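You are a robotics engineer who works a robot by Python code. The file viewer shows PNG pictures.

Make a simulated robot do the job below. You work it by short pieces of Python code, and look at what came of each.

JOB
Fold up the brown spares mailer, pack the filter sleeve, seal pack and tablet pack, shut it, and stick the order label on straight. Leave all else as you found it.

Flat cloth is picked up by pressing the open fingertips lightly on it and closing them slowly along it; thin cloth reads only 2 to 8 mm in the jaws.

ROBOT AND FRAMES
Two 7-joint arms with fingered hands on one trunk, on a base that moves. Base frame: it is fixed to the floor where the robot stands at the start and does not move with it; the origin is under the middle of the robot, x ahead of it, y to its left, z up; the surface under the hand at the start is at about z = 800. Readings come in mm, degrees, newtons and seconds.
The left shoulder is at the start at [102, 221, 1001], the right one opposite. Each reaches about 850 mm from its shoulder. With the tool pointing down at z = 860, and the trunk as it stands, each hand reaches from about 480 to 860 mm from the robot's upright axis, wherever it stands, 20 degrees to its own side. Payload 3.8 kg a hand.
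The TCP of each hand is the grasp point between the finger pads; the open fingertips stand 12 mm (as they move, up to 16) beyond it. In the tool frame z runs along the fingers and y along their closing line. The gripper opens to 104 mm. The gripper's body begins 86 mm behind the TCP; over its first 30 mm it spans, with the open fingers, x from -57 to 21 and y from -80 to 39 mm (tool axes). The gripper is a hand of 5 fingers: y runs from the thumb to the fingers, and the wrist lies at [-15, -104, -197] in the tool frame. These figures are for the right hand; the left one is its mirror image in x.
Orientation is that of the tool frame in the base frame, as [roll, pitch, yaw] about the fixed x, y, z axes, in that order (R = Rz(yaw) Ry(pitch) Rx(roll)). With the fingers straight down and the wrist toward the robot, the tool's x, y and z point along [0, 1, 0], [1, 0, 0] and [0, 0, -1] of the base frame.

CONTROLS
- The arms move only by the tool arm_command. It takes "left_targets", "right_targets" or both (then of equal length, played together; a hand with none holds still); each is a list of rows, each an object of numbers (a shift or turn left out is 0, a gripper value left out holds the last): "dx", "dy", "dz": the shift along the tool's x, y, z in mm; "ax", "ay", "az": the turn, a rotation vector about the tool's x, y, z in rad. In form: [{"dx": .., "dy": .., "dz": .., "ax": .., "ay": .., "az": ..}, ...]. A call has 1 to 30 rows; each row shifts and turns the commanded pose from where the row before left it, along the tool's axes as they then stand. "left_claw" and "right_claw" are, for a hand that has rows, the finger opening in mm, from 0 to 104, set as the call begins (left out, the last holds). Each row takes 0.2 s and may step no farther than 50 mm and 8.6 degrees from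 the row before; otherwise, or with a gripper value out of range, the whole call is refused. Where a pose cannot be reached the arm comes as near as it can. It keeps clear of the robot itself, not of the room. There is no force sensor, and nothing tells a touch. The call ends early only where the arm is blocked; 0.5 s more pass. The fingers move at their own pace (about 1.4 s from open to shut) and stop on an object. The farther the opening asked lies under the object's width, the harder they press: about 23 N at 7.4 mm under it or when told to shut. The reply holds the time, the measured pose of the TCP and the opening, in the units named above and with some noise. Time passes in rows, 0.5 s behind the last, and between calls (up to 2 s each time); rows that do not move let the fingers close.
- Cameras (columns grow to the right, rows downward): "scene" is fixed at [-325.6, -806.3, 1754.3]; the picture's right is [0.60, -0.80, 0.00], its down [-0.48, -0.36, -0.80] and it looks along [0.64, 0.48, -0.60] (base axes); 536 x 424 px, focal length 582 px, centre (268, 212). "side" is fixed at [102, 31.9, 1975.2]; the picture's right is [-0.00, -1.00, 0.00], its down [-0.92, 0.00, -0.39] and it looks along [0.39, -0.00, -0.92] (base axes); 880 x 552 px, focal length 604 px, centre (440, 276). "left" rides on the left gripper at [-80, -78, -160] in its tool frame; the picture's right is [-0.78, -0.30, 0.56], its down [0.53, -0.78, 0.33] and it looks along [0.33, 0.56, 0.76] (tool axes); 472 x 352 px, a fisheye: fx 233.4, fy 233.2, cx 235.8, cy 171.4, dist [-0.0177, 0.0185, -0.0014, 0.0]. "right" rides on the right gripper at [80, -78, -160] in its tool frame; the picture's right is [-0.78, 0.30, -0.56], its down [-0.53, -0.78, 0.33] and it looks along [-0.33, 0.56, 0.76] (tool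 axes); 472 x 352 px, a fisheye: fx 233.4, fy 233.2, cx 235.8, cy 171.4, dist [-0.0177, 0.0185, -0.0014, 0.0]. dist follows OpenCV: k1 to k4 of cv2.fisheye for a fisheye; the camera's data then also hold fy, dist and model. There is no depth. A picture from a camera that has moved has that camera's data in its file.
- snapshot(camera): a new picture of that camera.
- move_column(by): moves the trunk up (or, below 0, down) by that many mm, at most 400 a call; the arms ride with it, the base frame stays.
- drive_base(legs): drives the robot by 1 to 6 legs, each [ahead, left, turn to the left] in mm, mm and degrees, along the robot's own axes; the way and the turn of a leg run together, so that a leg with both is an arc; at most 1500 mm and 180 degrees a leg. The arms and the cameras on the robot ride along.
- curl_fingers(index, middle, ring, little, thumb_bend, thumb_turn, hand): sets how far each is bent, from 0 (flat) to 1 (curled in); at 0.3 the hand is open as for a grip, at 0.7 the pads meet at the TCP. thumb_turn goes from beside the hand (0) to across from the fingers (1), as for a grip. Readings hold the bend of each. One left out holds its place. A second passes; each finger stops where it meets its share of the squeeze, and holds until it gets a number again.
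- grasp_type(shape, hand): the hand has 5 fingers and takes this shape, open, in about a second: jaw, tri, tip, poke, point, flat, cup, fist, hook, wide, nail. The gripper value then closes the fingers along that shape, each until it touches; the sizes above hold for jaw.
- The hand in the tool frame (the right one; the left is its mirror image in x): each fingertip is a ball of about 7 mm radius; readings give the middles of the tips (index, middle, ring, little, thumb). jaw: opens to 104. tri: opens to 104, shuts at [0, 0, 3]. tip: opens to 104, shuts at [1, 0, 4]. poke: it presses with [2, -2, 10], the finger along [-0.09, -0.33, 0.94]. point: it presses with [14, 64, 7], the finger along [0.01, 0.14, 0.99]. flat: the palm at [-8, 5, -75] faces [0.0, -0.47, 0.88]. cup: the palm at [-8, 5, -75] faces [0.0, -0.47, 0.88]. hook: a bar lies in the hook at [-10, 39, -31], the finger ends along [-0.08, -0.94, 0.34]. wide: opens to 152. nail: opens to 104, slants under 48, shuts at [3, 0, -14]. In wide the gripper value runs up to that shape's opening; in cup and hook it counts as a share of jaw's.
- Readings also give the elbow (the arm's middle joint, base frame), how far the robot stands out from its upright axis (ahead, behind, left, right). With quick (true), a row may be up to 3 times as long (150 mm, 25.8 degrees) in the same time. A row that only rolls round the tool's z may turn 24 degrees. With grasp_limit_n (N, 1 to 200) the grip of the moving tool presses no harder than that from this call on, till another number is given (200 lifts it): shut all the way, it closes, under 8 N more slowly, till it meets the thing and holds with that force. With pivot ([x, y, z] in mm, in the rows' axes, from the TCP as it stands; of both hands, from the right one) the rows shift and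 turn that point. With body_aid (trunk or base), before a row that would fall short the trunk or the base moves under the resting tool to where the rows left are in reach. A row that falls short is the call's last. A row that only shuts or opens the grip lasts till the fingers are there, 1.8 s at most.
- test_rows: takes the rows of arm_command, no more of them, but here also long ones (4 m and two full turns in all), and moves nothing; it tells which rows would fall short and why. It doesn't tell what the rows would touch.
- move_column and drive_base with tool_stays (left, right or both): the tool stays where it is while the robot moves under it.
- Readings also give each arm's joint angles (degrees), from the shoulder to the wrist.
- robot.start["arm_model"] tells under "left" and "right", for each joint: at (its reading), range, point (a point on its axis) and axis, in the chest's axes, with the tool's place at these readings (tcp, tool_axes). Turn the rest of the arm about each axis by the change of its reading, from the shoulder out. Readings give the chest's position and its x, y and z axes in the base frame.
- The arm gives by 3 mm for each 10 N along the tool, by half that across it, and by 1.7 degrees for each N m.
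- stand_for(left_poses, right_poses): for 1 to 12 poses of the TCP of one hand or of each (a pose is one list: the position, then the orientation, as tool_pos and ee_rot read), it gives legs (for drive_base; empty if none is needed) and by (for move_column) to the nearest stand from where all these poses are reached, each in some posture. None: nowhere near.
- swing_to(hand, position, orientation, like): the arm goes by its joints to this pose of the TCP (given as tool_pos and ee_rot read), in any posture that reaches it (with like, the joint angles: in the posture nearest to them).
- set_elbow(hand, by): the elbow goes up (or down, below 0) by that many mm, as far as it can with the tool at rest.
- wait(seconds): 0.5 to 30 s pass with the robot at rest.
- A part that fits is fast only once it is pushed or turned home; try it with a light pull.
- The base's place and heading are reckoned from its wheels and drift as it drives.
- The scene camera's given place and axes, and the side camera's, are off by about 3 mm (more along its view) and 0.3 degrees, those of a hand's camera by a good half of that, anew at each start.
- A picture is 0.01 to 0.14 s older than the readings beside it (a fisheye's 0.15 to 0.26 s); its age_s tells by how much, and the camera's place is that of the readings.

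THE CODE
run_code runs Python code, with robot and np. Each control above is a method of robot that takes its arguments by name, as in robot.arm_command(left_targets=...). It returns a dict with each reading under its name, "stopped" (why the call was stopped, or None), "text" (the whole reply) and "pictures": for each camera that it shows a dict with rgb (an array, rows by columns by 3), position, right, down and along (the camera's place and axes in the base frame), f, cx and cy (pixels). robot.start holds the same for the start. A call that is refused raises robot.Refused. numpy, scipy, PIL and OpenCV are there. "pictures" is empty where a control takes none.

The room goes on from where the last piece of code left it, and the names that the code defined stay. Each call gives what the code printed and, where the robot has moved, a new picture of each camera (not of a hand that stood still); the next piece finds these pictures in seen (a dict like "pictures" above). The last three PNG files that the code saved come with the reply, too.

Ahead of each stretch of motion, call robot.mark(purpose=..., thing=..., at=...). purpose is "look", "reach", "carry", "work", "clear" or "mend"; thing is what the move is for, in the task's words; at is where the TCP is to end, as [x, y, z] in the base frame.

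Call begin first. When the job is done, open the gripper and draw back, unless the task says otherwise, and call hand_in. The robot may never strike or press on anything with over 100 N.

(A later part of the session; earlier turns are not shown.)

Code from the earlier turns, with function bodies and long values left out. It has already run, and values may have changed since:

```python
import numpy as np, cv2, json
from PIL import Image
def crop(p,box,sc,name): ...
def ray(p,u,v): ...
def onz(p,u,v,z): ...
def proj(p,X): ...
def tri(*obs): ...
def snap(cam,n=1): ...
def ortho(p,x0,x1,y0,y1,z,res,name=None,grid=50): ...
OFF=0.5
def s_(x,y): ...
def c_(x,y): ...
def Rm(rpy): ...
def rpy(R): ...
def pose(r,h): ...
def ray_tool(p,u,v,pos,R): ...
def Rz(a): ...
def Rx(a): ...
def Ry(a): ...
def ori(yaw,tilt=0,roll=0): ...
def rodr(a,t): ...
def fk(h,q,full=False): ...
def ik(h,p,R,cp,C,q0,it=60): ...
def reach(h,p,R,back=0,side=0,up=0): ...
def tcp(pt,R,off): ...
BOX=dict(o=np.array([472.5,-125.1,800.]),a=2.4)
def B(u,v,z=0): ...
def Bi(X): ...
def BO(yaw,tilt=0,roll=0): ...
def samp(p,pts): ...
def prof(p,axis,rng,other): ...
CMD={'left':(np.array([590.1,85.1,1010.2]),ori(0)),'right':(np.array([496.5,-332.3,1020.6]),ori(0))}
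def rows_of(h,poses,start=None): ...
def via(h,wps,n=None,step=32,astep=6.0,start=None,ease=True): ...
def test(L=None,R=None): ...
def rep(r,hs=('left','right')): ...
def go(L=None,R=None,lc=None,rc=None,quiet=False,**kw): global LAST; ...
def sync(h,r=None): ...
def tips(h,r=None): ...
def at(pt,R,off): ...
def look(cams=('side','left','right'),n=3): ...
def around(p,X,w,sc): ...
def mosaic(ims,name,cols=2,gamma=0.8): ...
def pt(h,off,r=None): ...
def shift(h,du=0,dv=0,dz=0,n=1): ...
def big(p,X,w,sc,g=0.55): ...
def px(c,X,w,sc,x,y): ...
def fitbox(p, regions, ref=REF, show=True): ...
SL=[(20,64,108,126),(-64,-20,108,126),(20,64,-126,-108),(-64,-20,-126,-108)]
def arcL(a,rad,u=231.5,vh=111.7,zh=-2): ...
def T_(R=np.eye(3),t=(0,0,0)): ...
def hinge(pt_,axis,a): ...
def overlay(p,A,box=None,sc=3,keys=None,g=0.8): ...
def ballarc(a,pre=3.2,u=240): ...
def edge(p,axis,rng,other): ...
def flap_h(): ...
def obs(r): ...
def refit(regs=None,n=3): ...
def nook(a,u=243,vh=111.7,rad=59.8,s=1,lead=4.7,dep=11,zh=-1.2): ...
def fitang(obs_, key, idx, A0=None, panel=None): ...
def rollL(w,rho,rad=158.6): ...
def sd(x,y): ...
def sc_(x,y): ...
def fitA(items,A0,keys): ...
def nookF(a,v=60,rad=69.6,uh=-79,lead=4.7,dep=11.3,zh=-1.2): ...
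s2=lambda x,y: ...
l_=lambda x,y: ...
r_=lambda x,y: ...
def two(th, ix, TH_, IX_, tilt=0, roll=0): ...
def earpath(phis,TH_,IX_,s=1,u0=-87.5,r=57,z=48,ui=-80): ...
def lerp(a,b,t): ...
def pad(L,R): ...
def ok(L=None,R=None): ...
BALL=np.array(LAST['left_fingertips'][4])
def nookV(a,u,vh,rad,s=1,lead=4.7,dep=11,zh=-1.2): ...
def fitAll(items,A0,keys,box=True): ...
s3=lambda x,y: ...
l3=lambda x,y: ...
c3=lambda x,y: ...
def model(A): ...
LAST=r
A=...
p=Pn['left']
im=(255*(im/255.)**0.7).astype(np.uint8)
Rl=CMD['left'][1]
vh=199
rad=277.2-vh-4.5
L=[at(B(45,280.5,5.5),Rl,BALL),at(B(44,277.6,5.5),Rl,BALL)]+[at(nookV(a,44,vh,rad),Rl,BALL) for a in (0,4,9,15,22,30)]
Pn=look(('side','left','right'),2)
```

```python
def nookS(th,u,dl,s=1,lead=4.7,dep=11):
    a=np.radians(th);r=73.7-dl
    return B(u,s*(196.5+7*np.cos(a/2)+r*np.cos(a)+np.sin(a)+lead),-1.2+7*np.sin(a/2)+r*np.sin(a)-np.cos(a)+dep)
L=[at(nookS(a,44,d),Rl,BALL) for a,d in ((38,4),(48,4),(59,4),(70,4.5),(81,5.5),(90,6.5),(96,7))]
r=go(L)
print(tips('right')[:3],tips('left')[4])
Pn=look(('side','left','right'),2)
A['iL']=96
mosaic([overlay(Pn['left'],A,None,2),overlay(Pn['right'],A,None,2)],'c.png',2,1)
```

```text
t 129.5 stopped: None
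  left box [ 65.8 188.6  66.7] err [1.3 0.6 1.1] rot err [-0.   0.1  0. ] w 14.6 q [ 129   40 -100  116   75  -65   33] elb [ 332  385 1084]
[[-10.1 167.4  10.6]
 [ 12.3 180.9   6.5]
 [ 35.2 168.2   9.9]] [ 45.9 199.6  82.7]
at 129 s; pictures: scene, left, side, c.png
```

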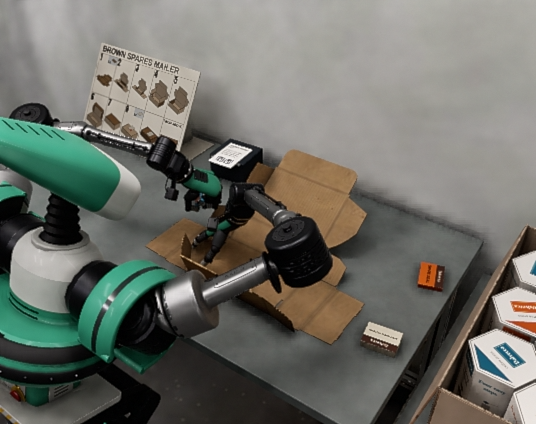

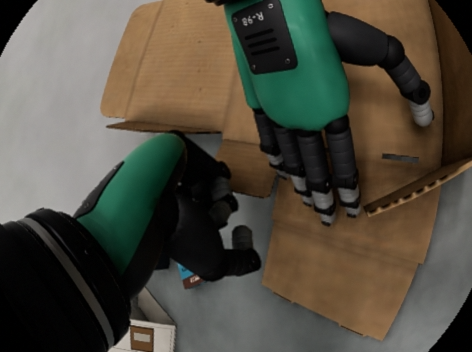

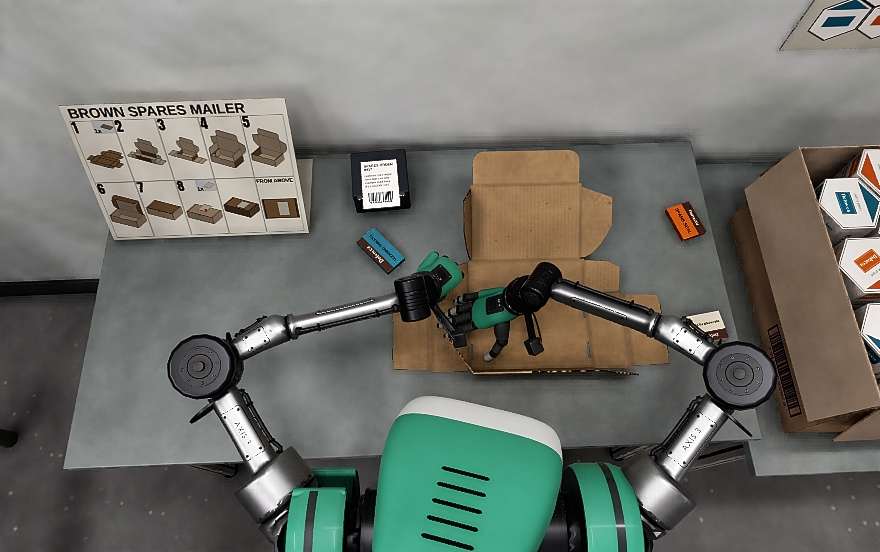

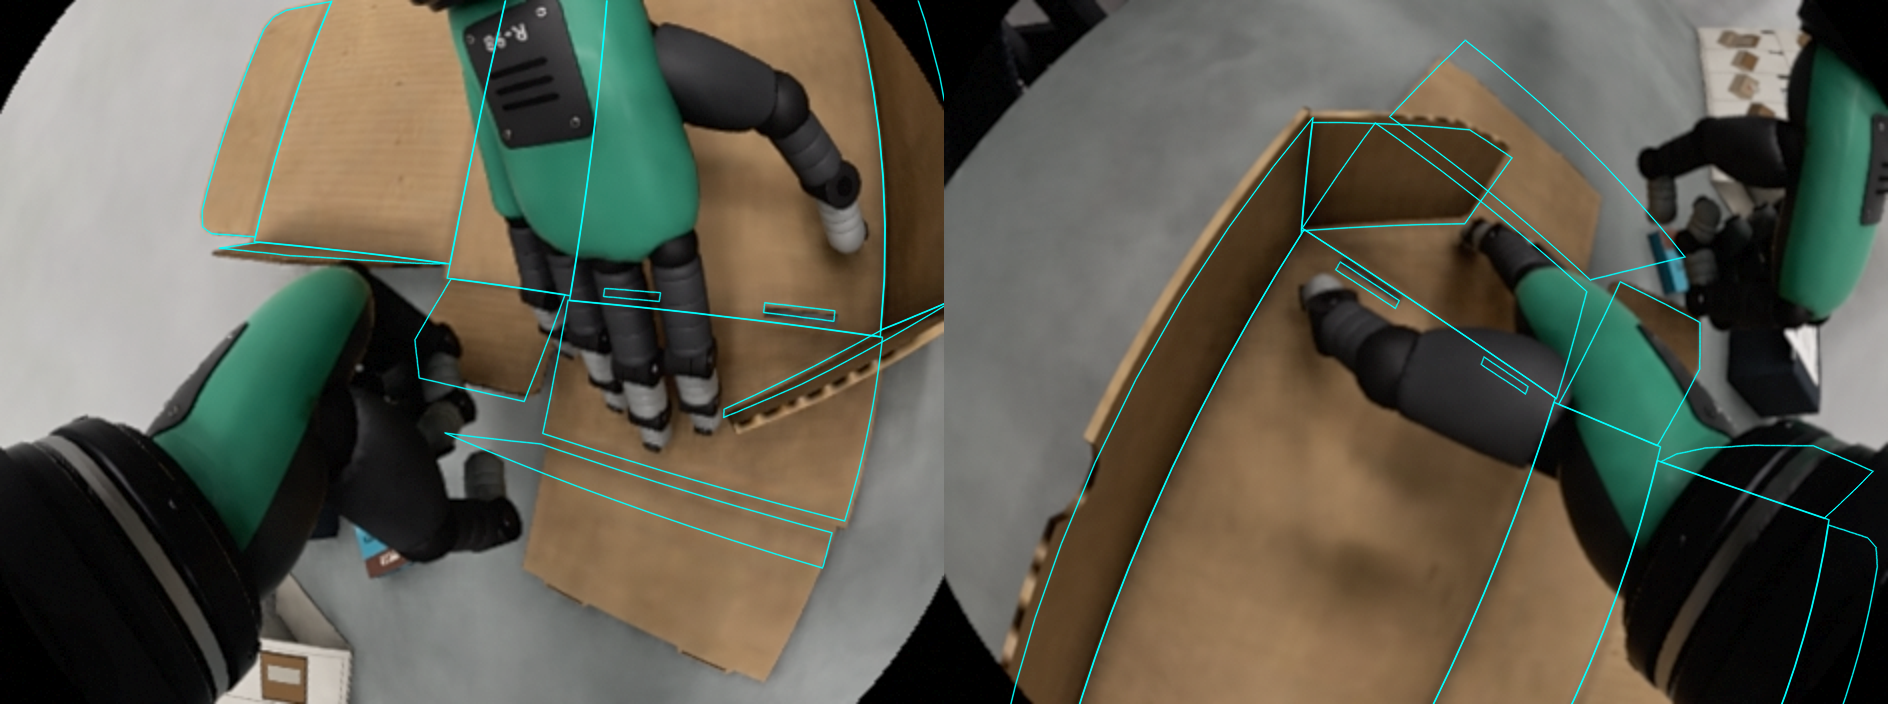

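```python
def grid(p,box,sc,name=None,g=0.7,step=10):
    im=np.array(Image.fromarray(p['rgb']).crop(box).resize((int((box[2]-box[0])*sc),int((box[3]-box[1])*sc)),Image.BICUBIC));im=(255*(im/255.)**g).astype(np.uint8)
    for u in range(int(np.ceil(box[0]/step)*step),box[2],step):
        x=int((u-box[0])*sc);cv2.line(im,(x,0),(x,10),(255,255,0),1);cv2.putText(im,str(u),(x-12,24),0,0.4,(255,255,0),1)
    for v in range(int(np.ceil(box[1]/step)*step),box[3],step):
        y=int((v-box[1])*sc);cv2.line(im,(0,y),(10,y),(255,255,0),1);cv2.putText(im,str(v),(12,y+4),0,0.4,(255,255,0),1)
    im=Image.fromarray(im)
    if name: im.save(name)
    return im
Pn=look(('side','left','right','scene'),4)
grid(Pn['left'],(240,200,440,352),7,'a.png')
A['iL']=8
mosaic([overlay(Pn['side'],A,(370,260,520,390),6),overlay(Pn['scene'],A,(130,180,260,290),7)],'b.png',2,1)
overlay(Pn['right'],A,(180,10,380,160),6).save('c.png')
```

```text
at 129 s; pictures: a.png, b.png, c.png
```

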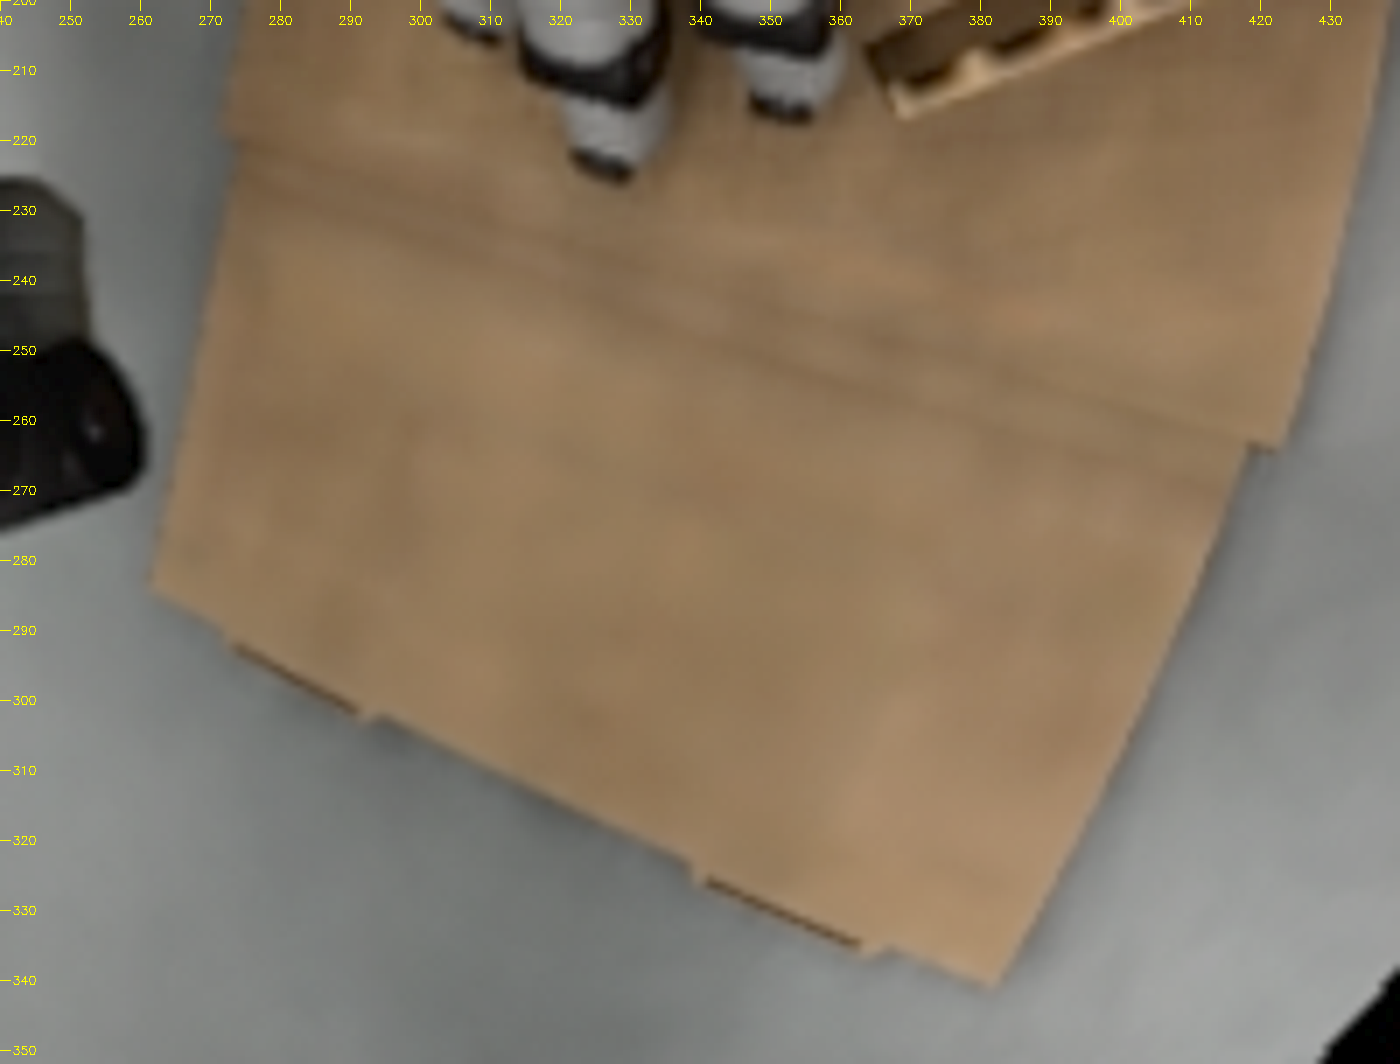

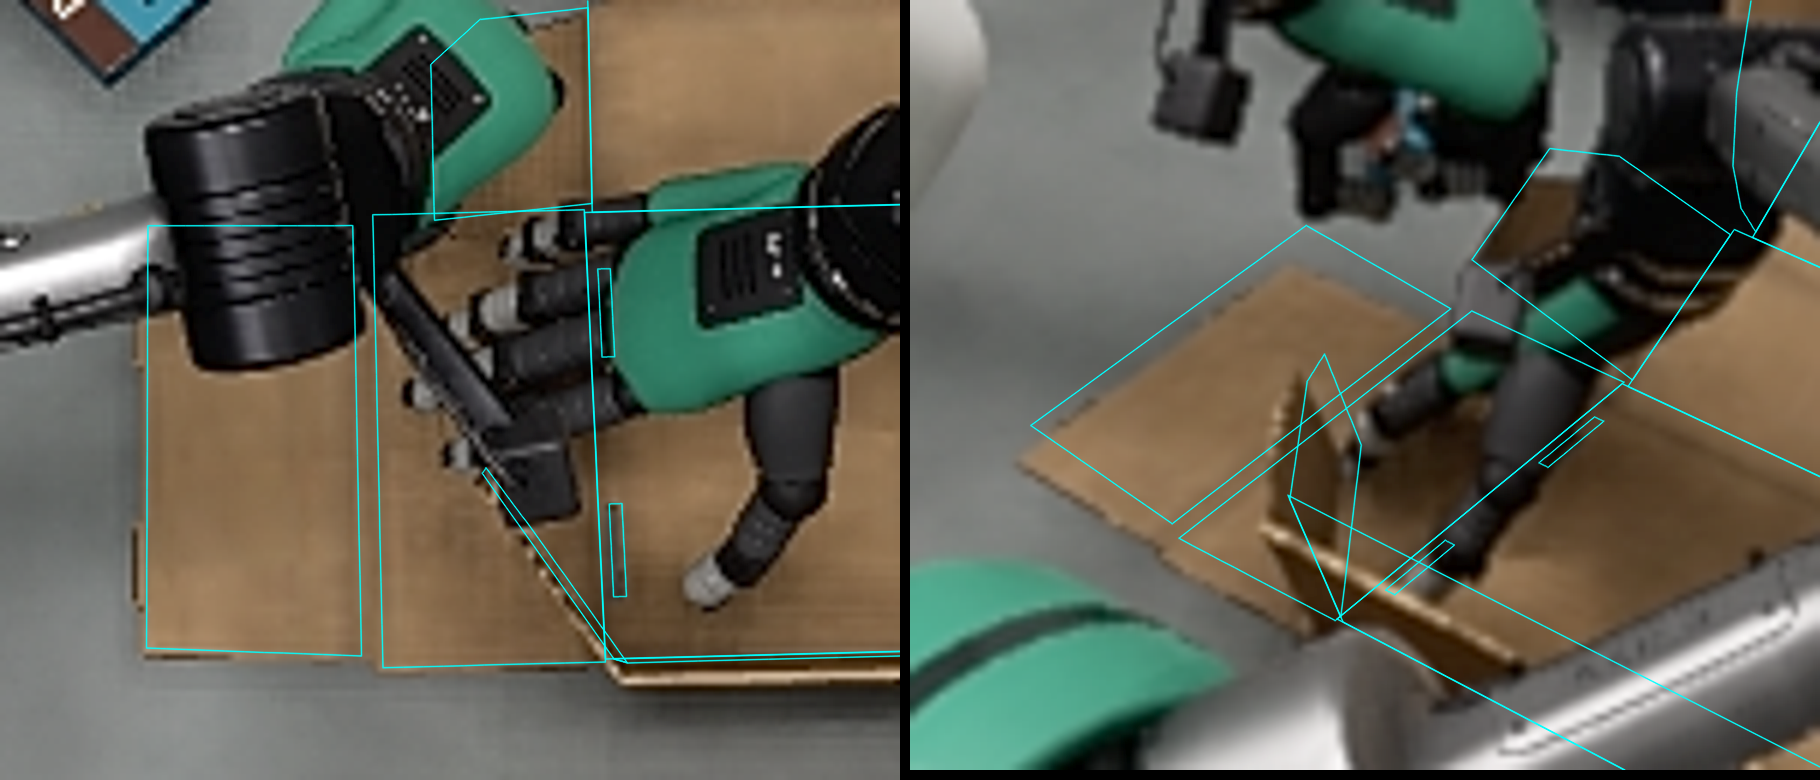

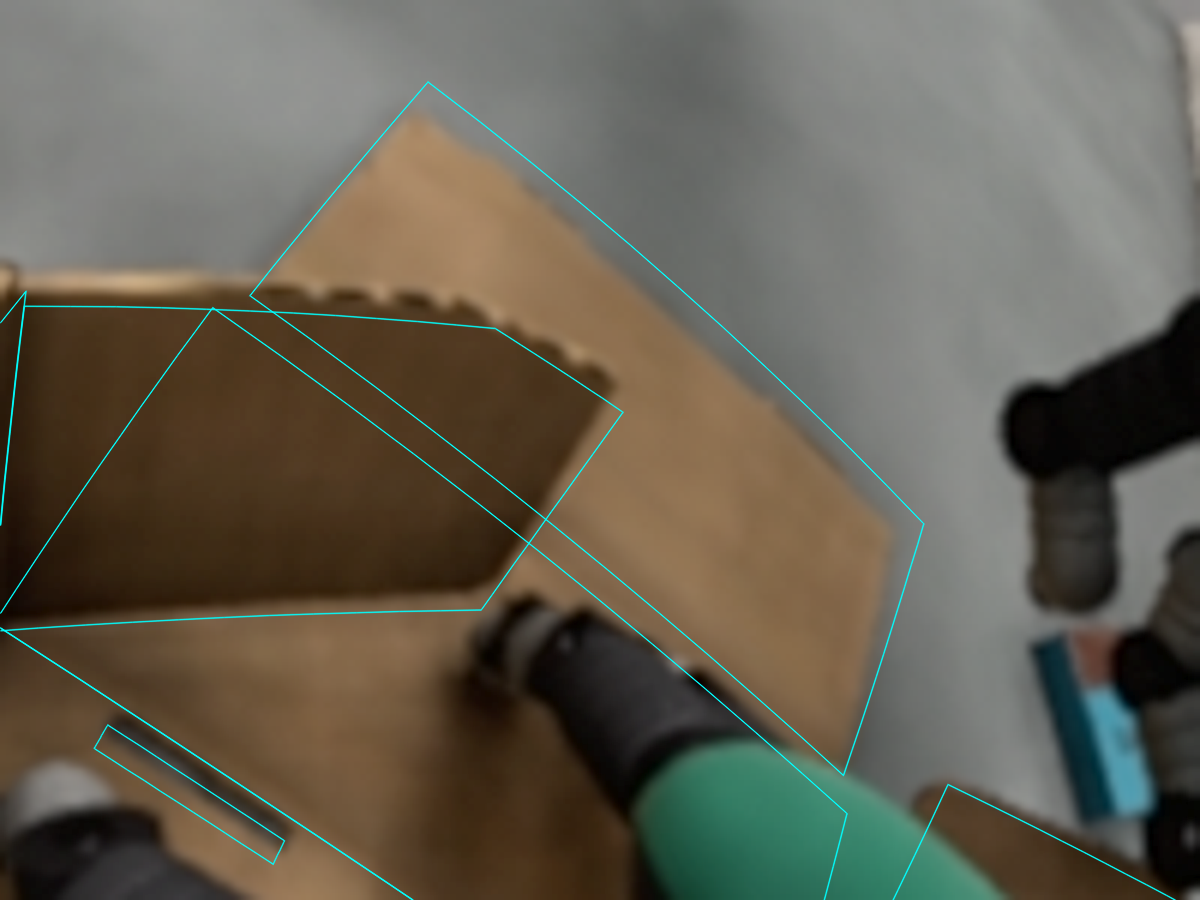

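```python
pl,pr=Pn['left'],Pn['right']
for a,b in (((381.8,341.3),(249.5,28.8)),((261.3,284.5),(328.7,97.5))):
    X,e=tri((pl,*a),(pr,*b));print(Bi(X),e)
for z in (800,803):
    print(z,[Bi(onz(pl,u,v,z)).round(1).tolist() for u,v in ((423,264),(271.5,219.5),(381.8,341.3),(261.3,284.5),(292.5,304),(272,293))])
print(LAST['left_fingertips'],LAST['left_bend'])
print(np.round(Bi(CMD['right'][0]),1),r['right_tool_pos'],CMD['right'][0])
```

```text
[-72.7 277.2  -0. ] [1.6, 1.6]
[ 71.9 276.3   1.3] [0.5, 0.5]
800 [[-81.7, 199.2, 0.0], [78.7, 199.6, 0.0], [-74.3, 277.5, 0.0], [72.1, 277.0, 0.0], [26.8, 280.2, 0.0], [55.1, 280.1, 0.0]]
803 [[-81.5, 198.5, 3.0], [76.6, 198.9, 3.0], [-74.2, 275.7, 3.0], [70.1, 275.2, 3.0], [25.4, 278.4, 3.0], [53.3, 278.2, 3.0]]
[[-5.4, -15.7, -42.8], [8.7, -3.7, -47.4], [25.3, -6.8, -54.1], [35.8, -8.4, -62.1], [-2.4, -22.9, -15.6]] [0.92, 0.93, 0.95, 0.96, 0.5, 1.0]
[-3.5 66.5  5.9] [473.4, -82.3, 807.8] [472.1 -84.3 805.9]
at 129 s; pictures: none, as the robot has not moved
```

```python
BOX['o']=B(-1.5,2.6,0);A['iL']=0;A['ebL']=47;A['f']=73
L=via('left',[at(B(30,255,62),Rl,BALL),at(B(12,285,26),Rl,BALL),at(B(11,285,11),Rl,BALL)],n=6)+[at(B(11,285,5.5),Rl,BALL)]
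R=shift('right',0,0,-3.5,n=7)
robot.mark(purpose='mend',thing='left inner wall of the brown spares mailer',at=L[-1][0].tolist())
r=go(L,R)
print(tips('right')[:3],tips('left')[4])
Pn=look(('left',),4);p=Pn['left']
for o in [(-52,-32),(-20,-5),(-5,2)]: print(o,edge(p,'v',(265,288),o))
print(edge(p,'u',(-90,-65),(215,250)),edge(p,'u',(-90,-65),(150,190)),edge(p,'u',(70,92),(170,190)))
overlay(p,A,(150,60,470,320),4).save('a.png')
```

```text
t 131.4 stopped: None
  left box [ 30.8 274.4  -8.8] err [-0.8  1.2  1.5] rot err [0.1 0.  0. ] w 13.9 q [ 124   60 -107  131   63  -59   31] elb [ 268  459 1034]
  right box [-1.9 64.5  7.3] err [0.2 0.6 4.9] rot err [ 2.3 -0.4 -0.3] w 79.7 q [-38 137  56 113 123 -52 -36] elb [ 308 -404 1111]
[[ -9.7 163.5  10.5]
 [ 13.5 176.5   7.1]
 [ 35.5 164.3  10. ]] [ 12.6 286.7   8. ]
(-52, -32) [275.6]
(-20, -5) [272.8]
(-5, 2) [272.7]
[-73.8] [-79.5] [82.8]
at 131 s; pictures: scene, left, side, a.png
```

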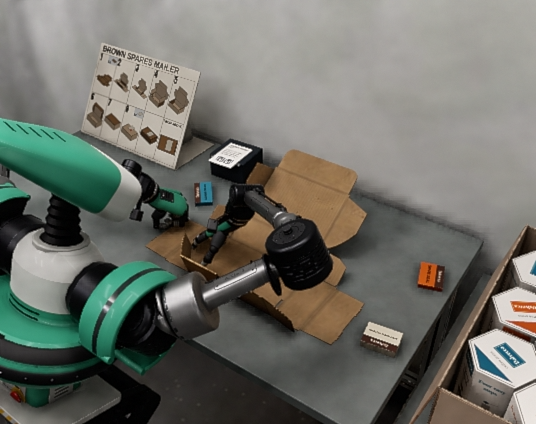

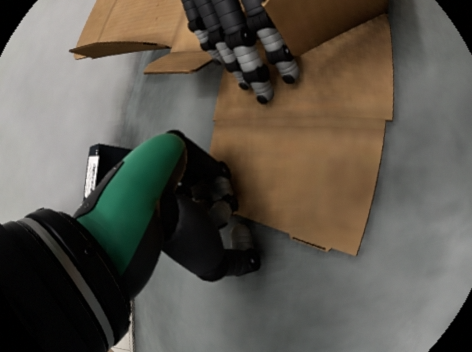

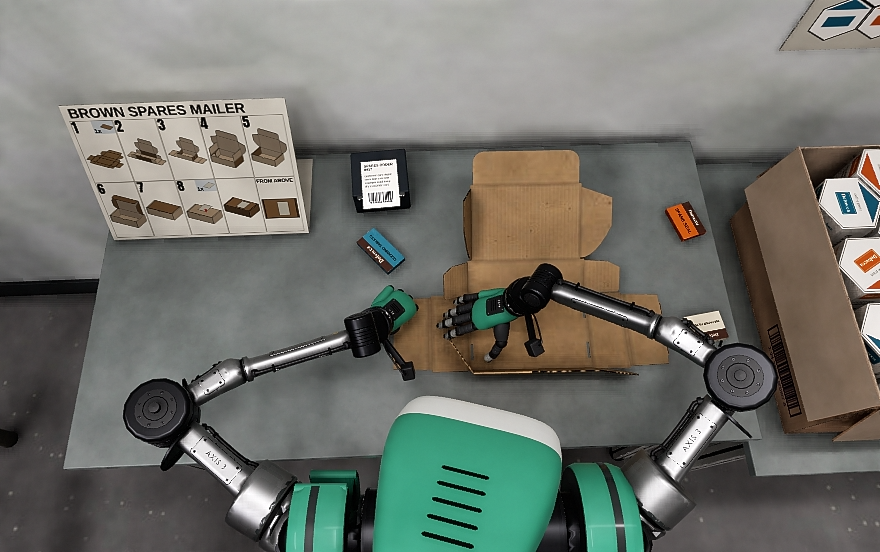

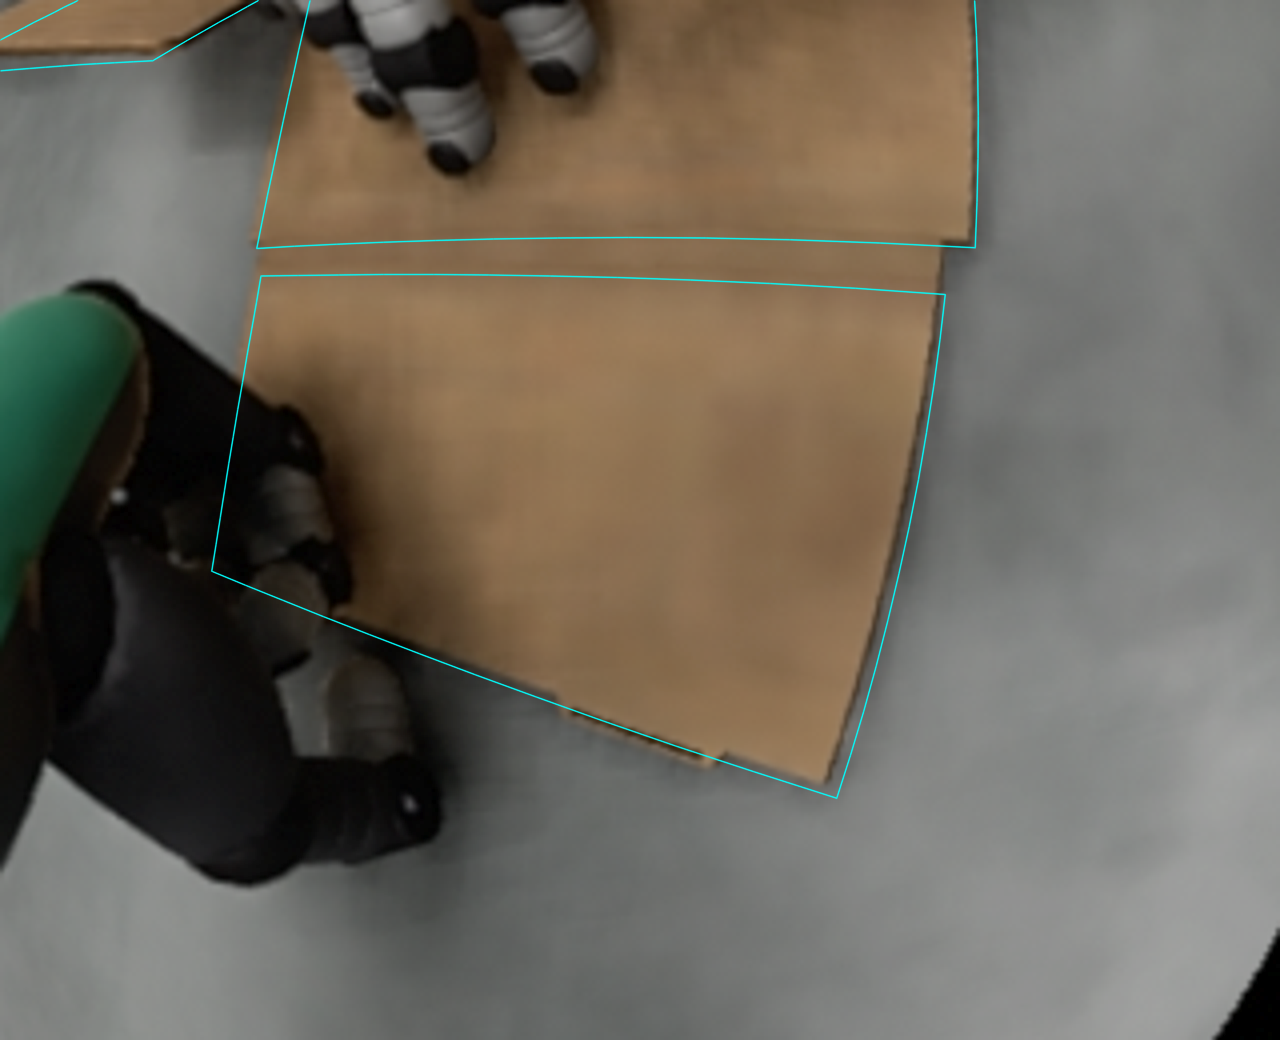

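```python
BOX['o']=B(1.2,-1.8,0)
v0=Bi(CMD['left'][0]+Rl@BALL)[1];print(v0)
off=v0-13.5-274.5   # commanded ball offset that puts the ball over the edge
print(off)
def nk(th,u,dl,s=1,lead=4.7,dep=11,ov=0):
    a=np.radians(th);r=71-dl
    return B(u,s*(196.5+7*np.cos(a/2)+r*np.cos(a)+np.sin(a)+lead+ov),-1.2+7*np.sin(a/2)+r*np.sin(a)-np.cos(a)+dep)
L=[at(B(10,281,5.5),Rl,BALL),at(B(10,277,5.5),Rl,BALL),at(B(10,274.5+off,5.5),Rl,BALL)]+[at(nk(a,10,4.7,ov=off),Rl,BALL) for a in (0,4,9,15)]
r=go(L)
print(tips('right')[:3],tips('left')[4],r['left_fingertips'][4],'cmd',Bi(L[-1][0]+Rl@BALL))
Pn=look(('left','right'),4);A['iL']=15
mosaic([overlay(Pn['left'],A,(200,100,400,290),4.5),overlay(Pn['right'],A,(200,0,400,190),4.5)],'a.png',2,1)
```

```text
286.79999999999995
-1.2000000000000455
t 133.3 stopped: None
  left box [ 32.4 262.8   9.9] err [ 1.8  3.4 -1.2] rot err [ 0.1  0.  -0.1] w 16.9 q [ 125   56 -105  130   66  -61   32] elb [ 281  449 1049]
[[-10.4 165.4  10.8]
 [ 12.7 178.7   8. ]
 [ 34.8 166.2  10.3]] [ 13.8 277.3  25.4] [0.7, -24.5, -14.1] cmd [ 10.  271.2  26.9]
at 133 s; pictures: scene, left, side, a.png
```

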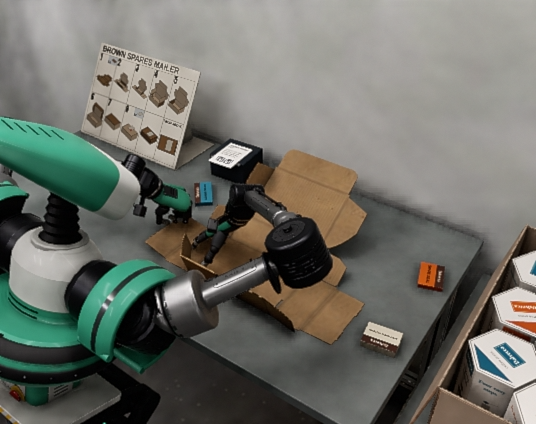

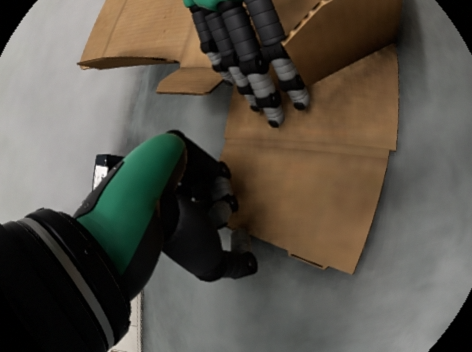

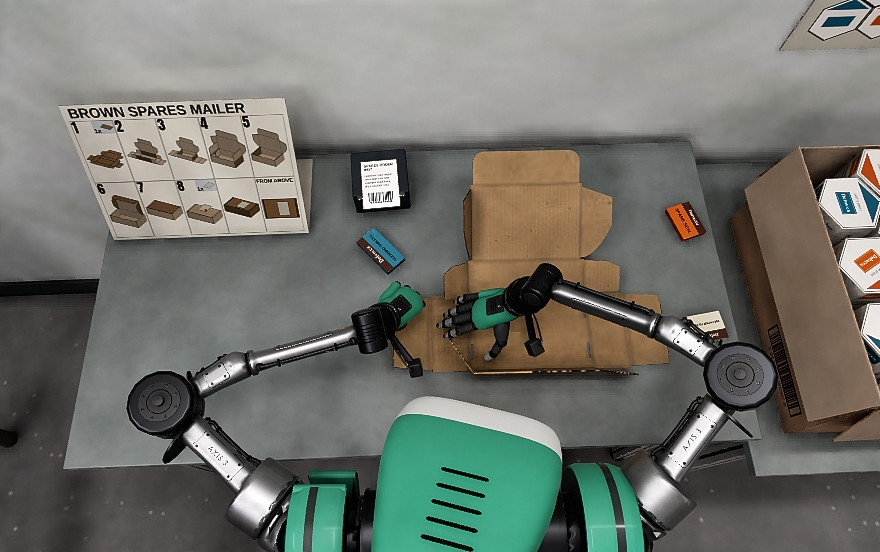

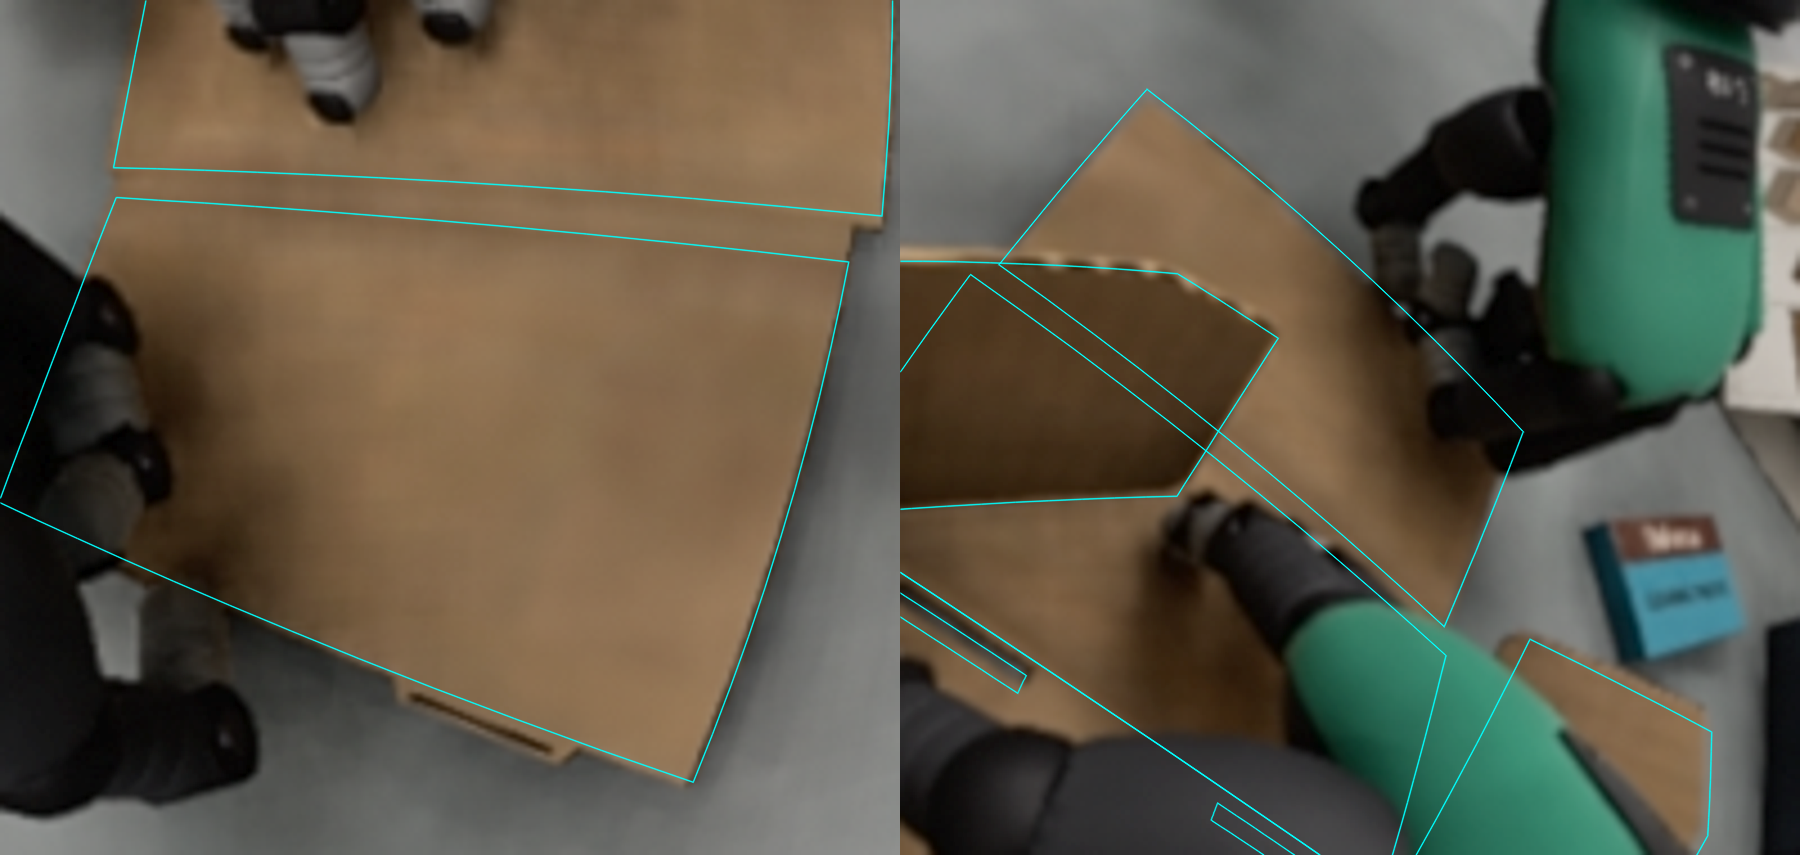

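```python
def nk2(th,u,dl,s=1,lead=4.7,dep=11,ov=0,f=0.3):
    a=np.radians(th);r=71-dl
    return B(u,s*(196.5+7*np.cos(a*f)+r*np.cos(a)+np.sin(a)+lead+ov),-1.2+7*np.sin(a*f)+r*np.sin(a)-np.cos(a)+dep)
L=[at(nk2(a,10,4.7,ov=off),Rl,BALL) for a in (21,28,35,42,49,55)]
robot.mark(purpose='work',thing='left inner wall of the brown spares mailer',at=L[-1][0].tolist())
r=go(L)
print(tips('right')[:3],tips('left')[4],r['left_fingertips'][4],'cmd',Bi(L[-1][0]+Rl@BALL))
Pn=look(('left','right'),4);A['iL']=55
mosaic([overlay(Pn['left'],A,(200,110,400,300),4.5),overlay(Pn['right'],A,(200,0,400,190),4.5)],'a.png',2,1)
```

```text
t 135.0 stopped: None
  left box [ 30.6 236.5  49.6] err [ 0.   2.8 -0.1] rot err [ 0.1  0.  -0.1] w 16.4 q [ 127   52 -101  127   72  -66   33] elb [ 295  432 1067]
[[-10.6 165.5  10.6]
 [ 12.8 179.4   7.5]
 [ 34.6 166.2  10.1]] [ 11.9 251.   65.1] [0.7, -24.5, -14.1] cmd [ 10.  245.6  65.5]
at 135 s; pictures: scene, left, side, a.png
```

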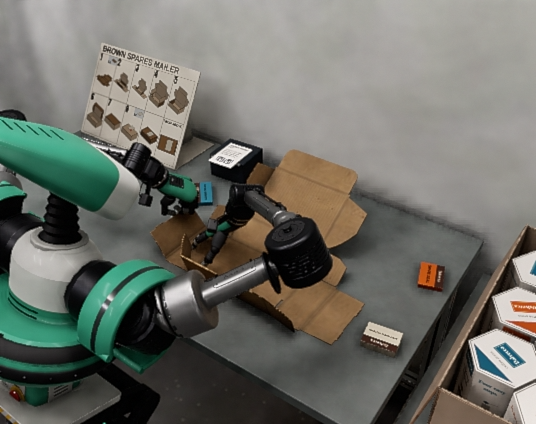

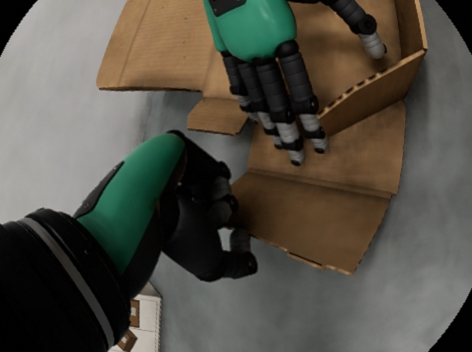

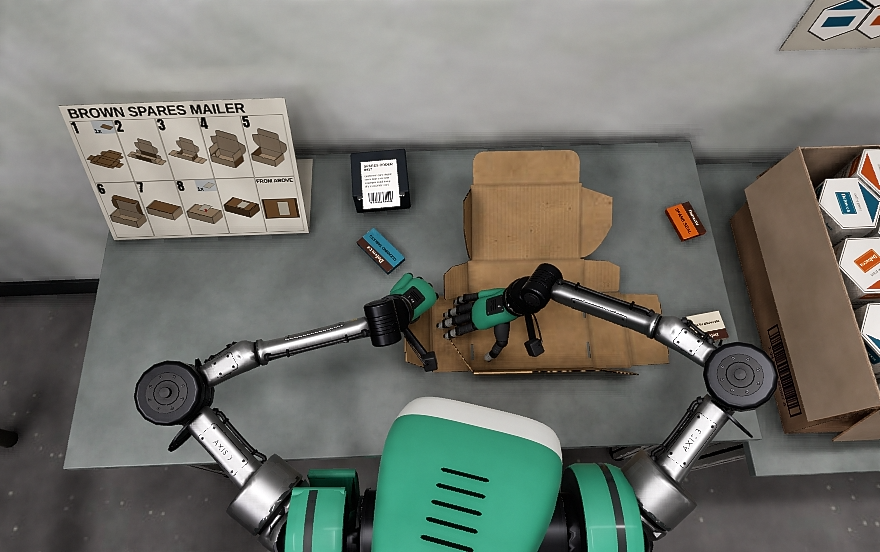

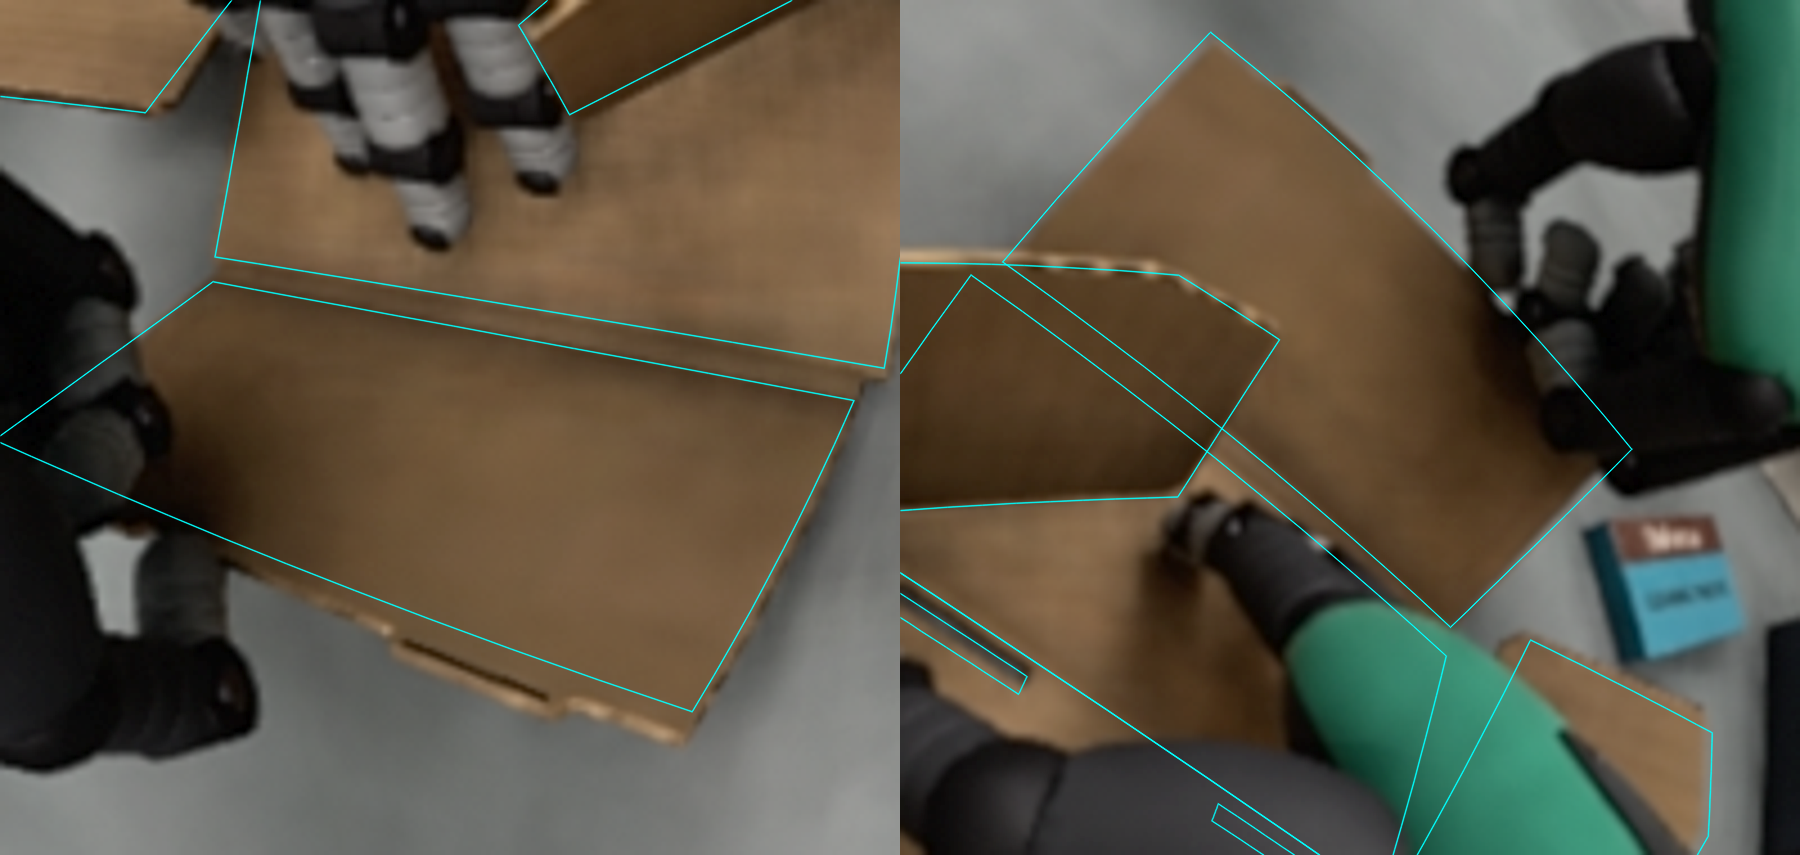

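```python
L=[at(B(10,v,z),Rl,BALL) for v,z in ((240.5,68),(235,70.2),(229.3,72),(223.3,73.4),(212,74.3),(200.5,73.3),(188,72.8),(176,68.8))]
r=go(L)
print(tips('right')[:3],tips('left')[4],r['left_fingertips'][4],'cmd',Bi(L[-1][0]+Rl@BALL))
Pn=look(('left','right'),4);A['iL']=116
mosaic([overlay(Pn['left'],A,(180,90,420,330),3.8),overlay(Pn['right'],A,(170,0,410,240),3.8)],'a.png',2,1)
```

```text
t 137.1 stopped: None
  left box [ 29.8 167.7  54.3] err [-0.8  3.5  1.3] rot err [0.1 0.  0. ] w 15.4 q [ 129   37 -101  121   72  -67   41] elb [ 335  375 1087]
[[-11.  165.7  10.6]
 [ 12.4 179.6   7.4]
 [ 34.2 166.5  10.1]] [ 11.3 180.6  70.4] [-0.1, -23.3, -15.0] cmd [ 10.  176.   68.8]
at 137 s; pictures: scene, left, side, a.png
```

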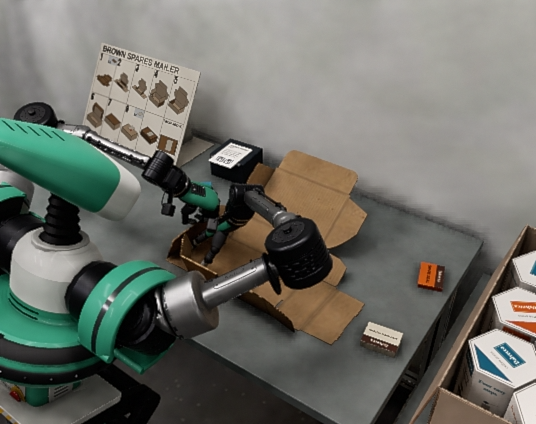

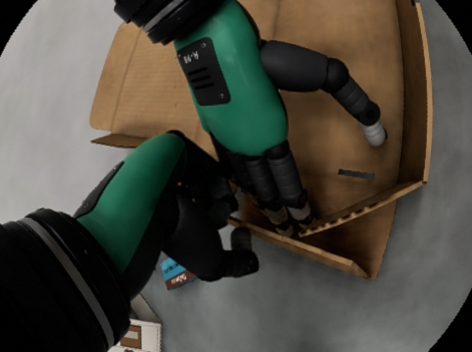

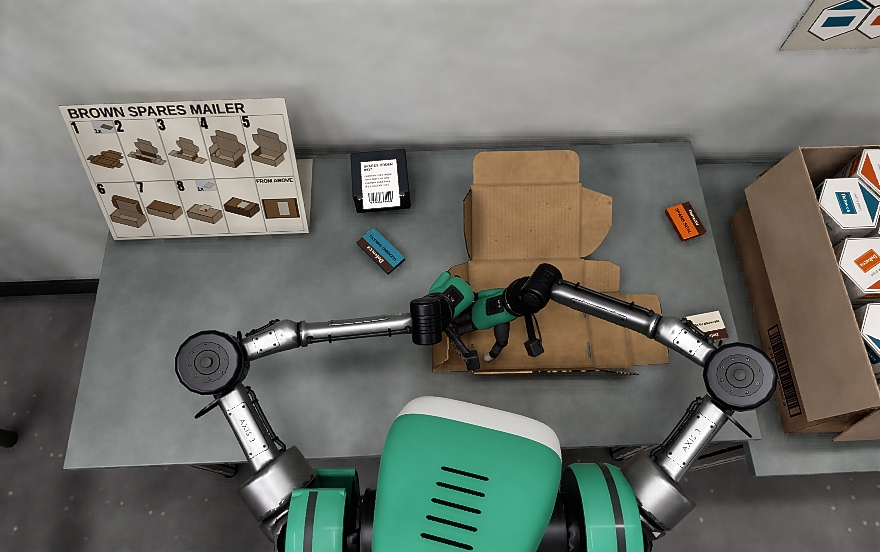

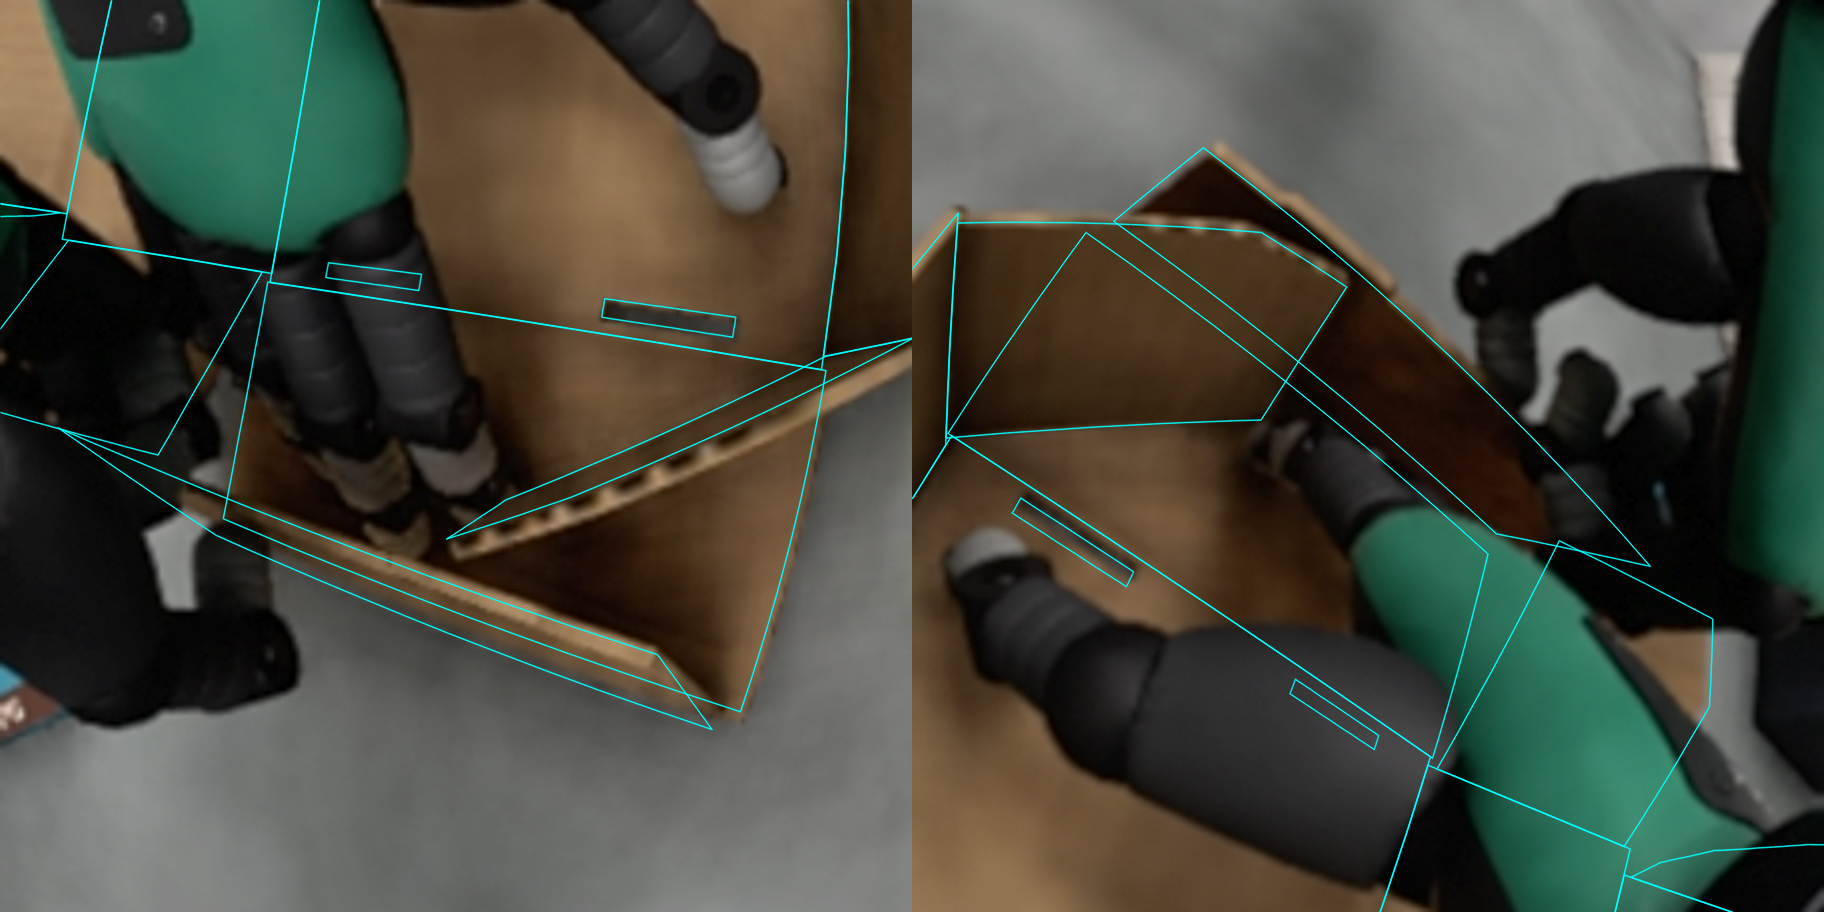

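```python
L=[at(B(10,v,z),Rl,BALL) for v,z in ((186,72),(203,74),(222,72),(240,65),(256,55),(268,46))]
robot.mark(purpose='clear',thing='left inner wall of the brown spares mailer',at=L[-1][0].tolist())
r=go(L)
print(tips('right')[:3],tips('left')[4],r['left_fingertips'][4],'cmd',Bi(L[-1][0]+Rl@BALL))
Pn=look(('left','right'),4);A['iL']=50
mosaic([overlay(Pn['left'],A,(180,60,420,300),3.8),overlay(Pn['right'],A,(170,0,410,240),3.8)],'a.png',2,1)
```

```text
t 138.7 stopped: None
  left box [ 31.5 257.   29.6] err [ 1.   0.8 -0.6] rot err [-0.1 -0.1 -0.1] w 14.8 q [ 127   56 -104  129   69  -63   31] elb [ 280  446 1054]
[[-10.4 165.4  10.4]
 [ 13.2 180.2   7.8]
 [ 34.9 166.1   9.9]] [ 12.  268.5  45. ] [-1.9, -22.9, -14.9] cmd [ 10. 268.  46.]
at 139 s; pictures: scene, left, side, a.png
```

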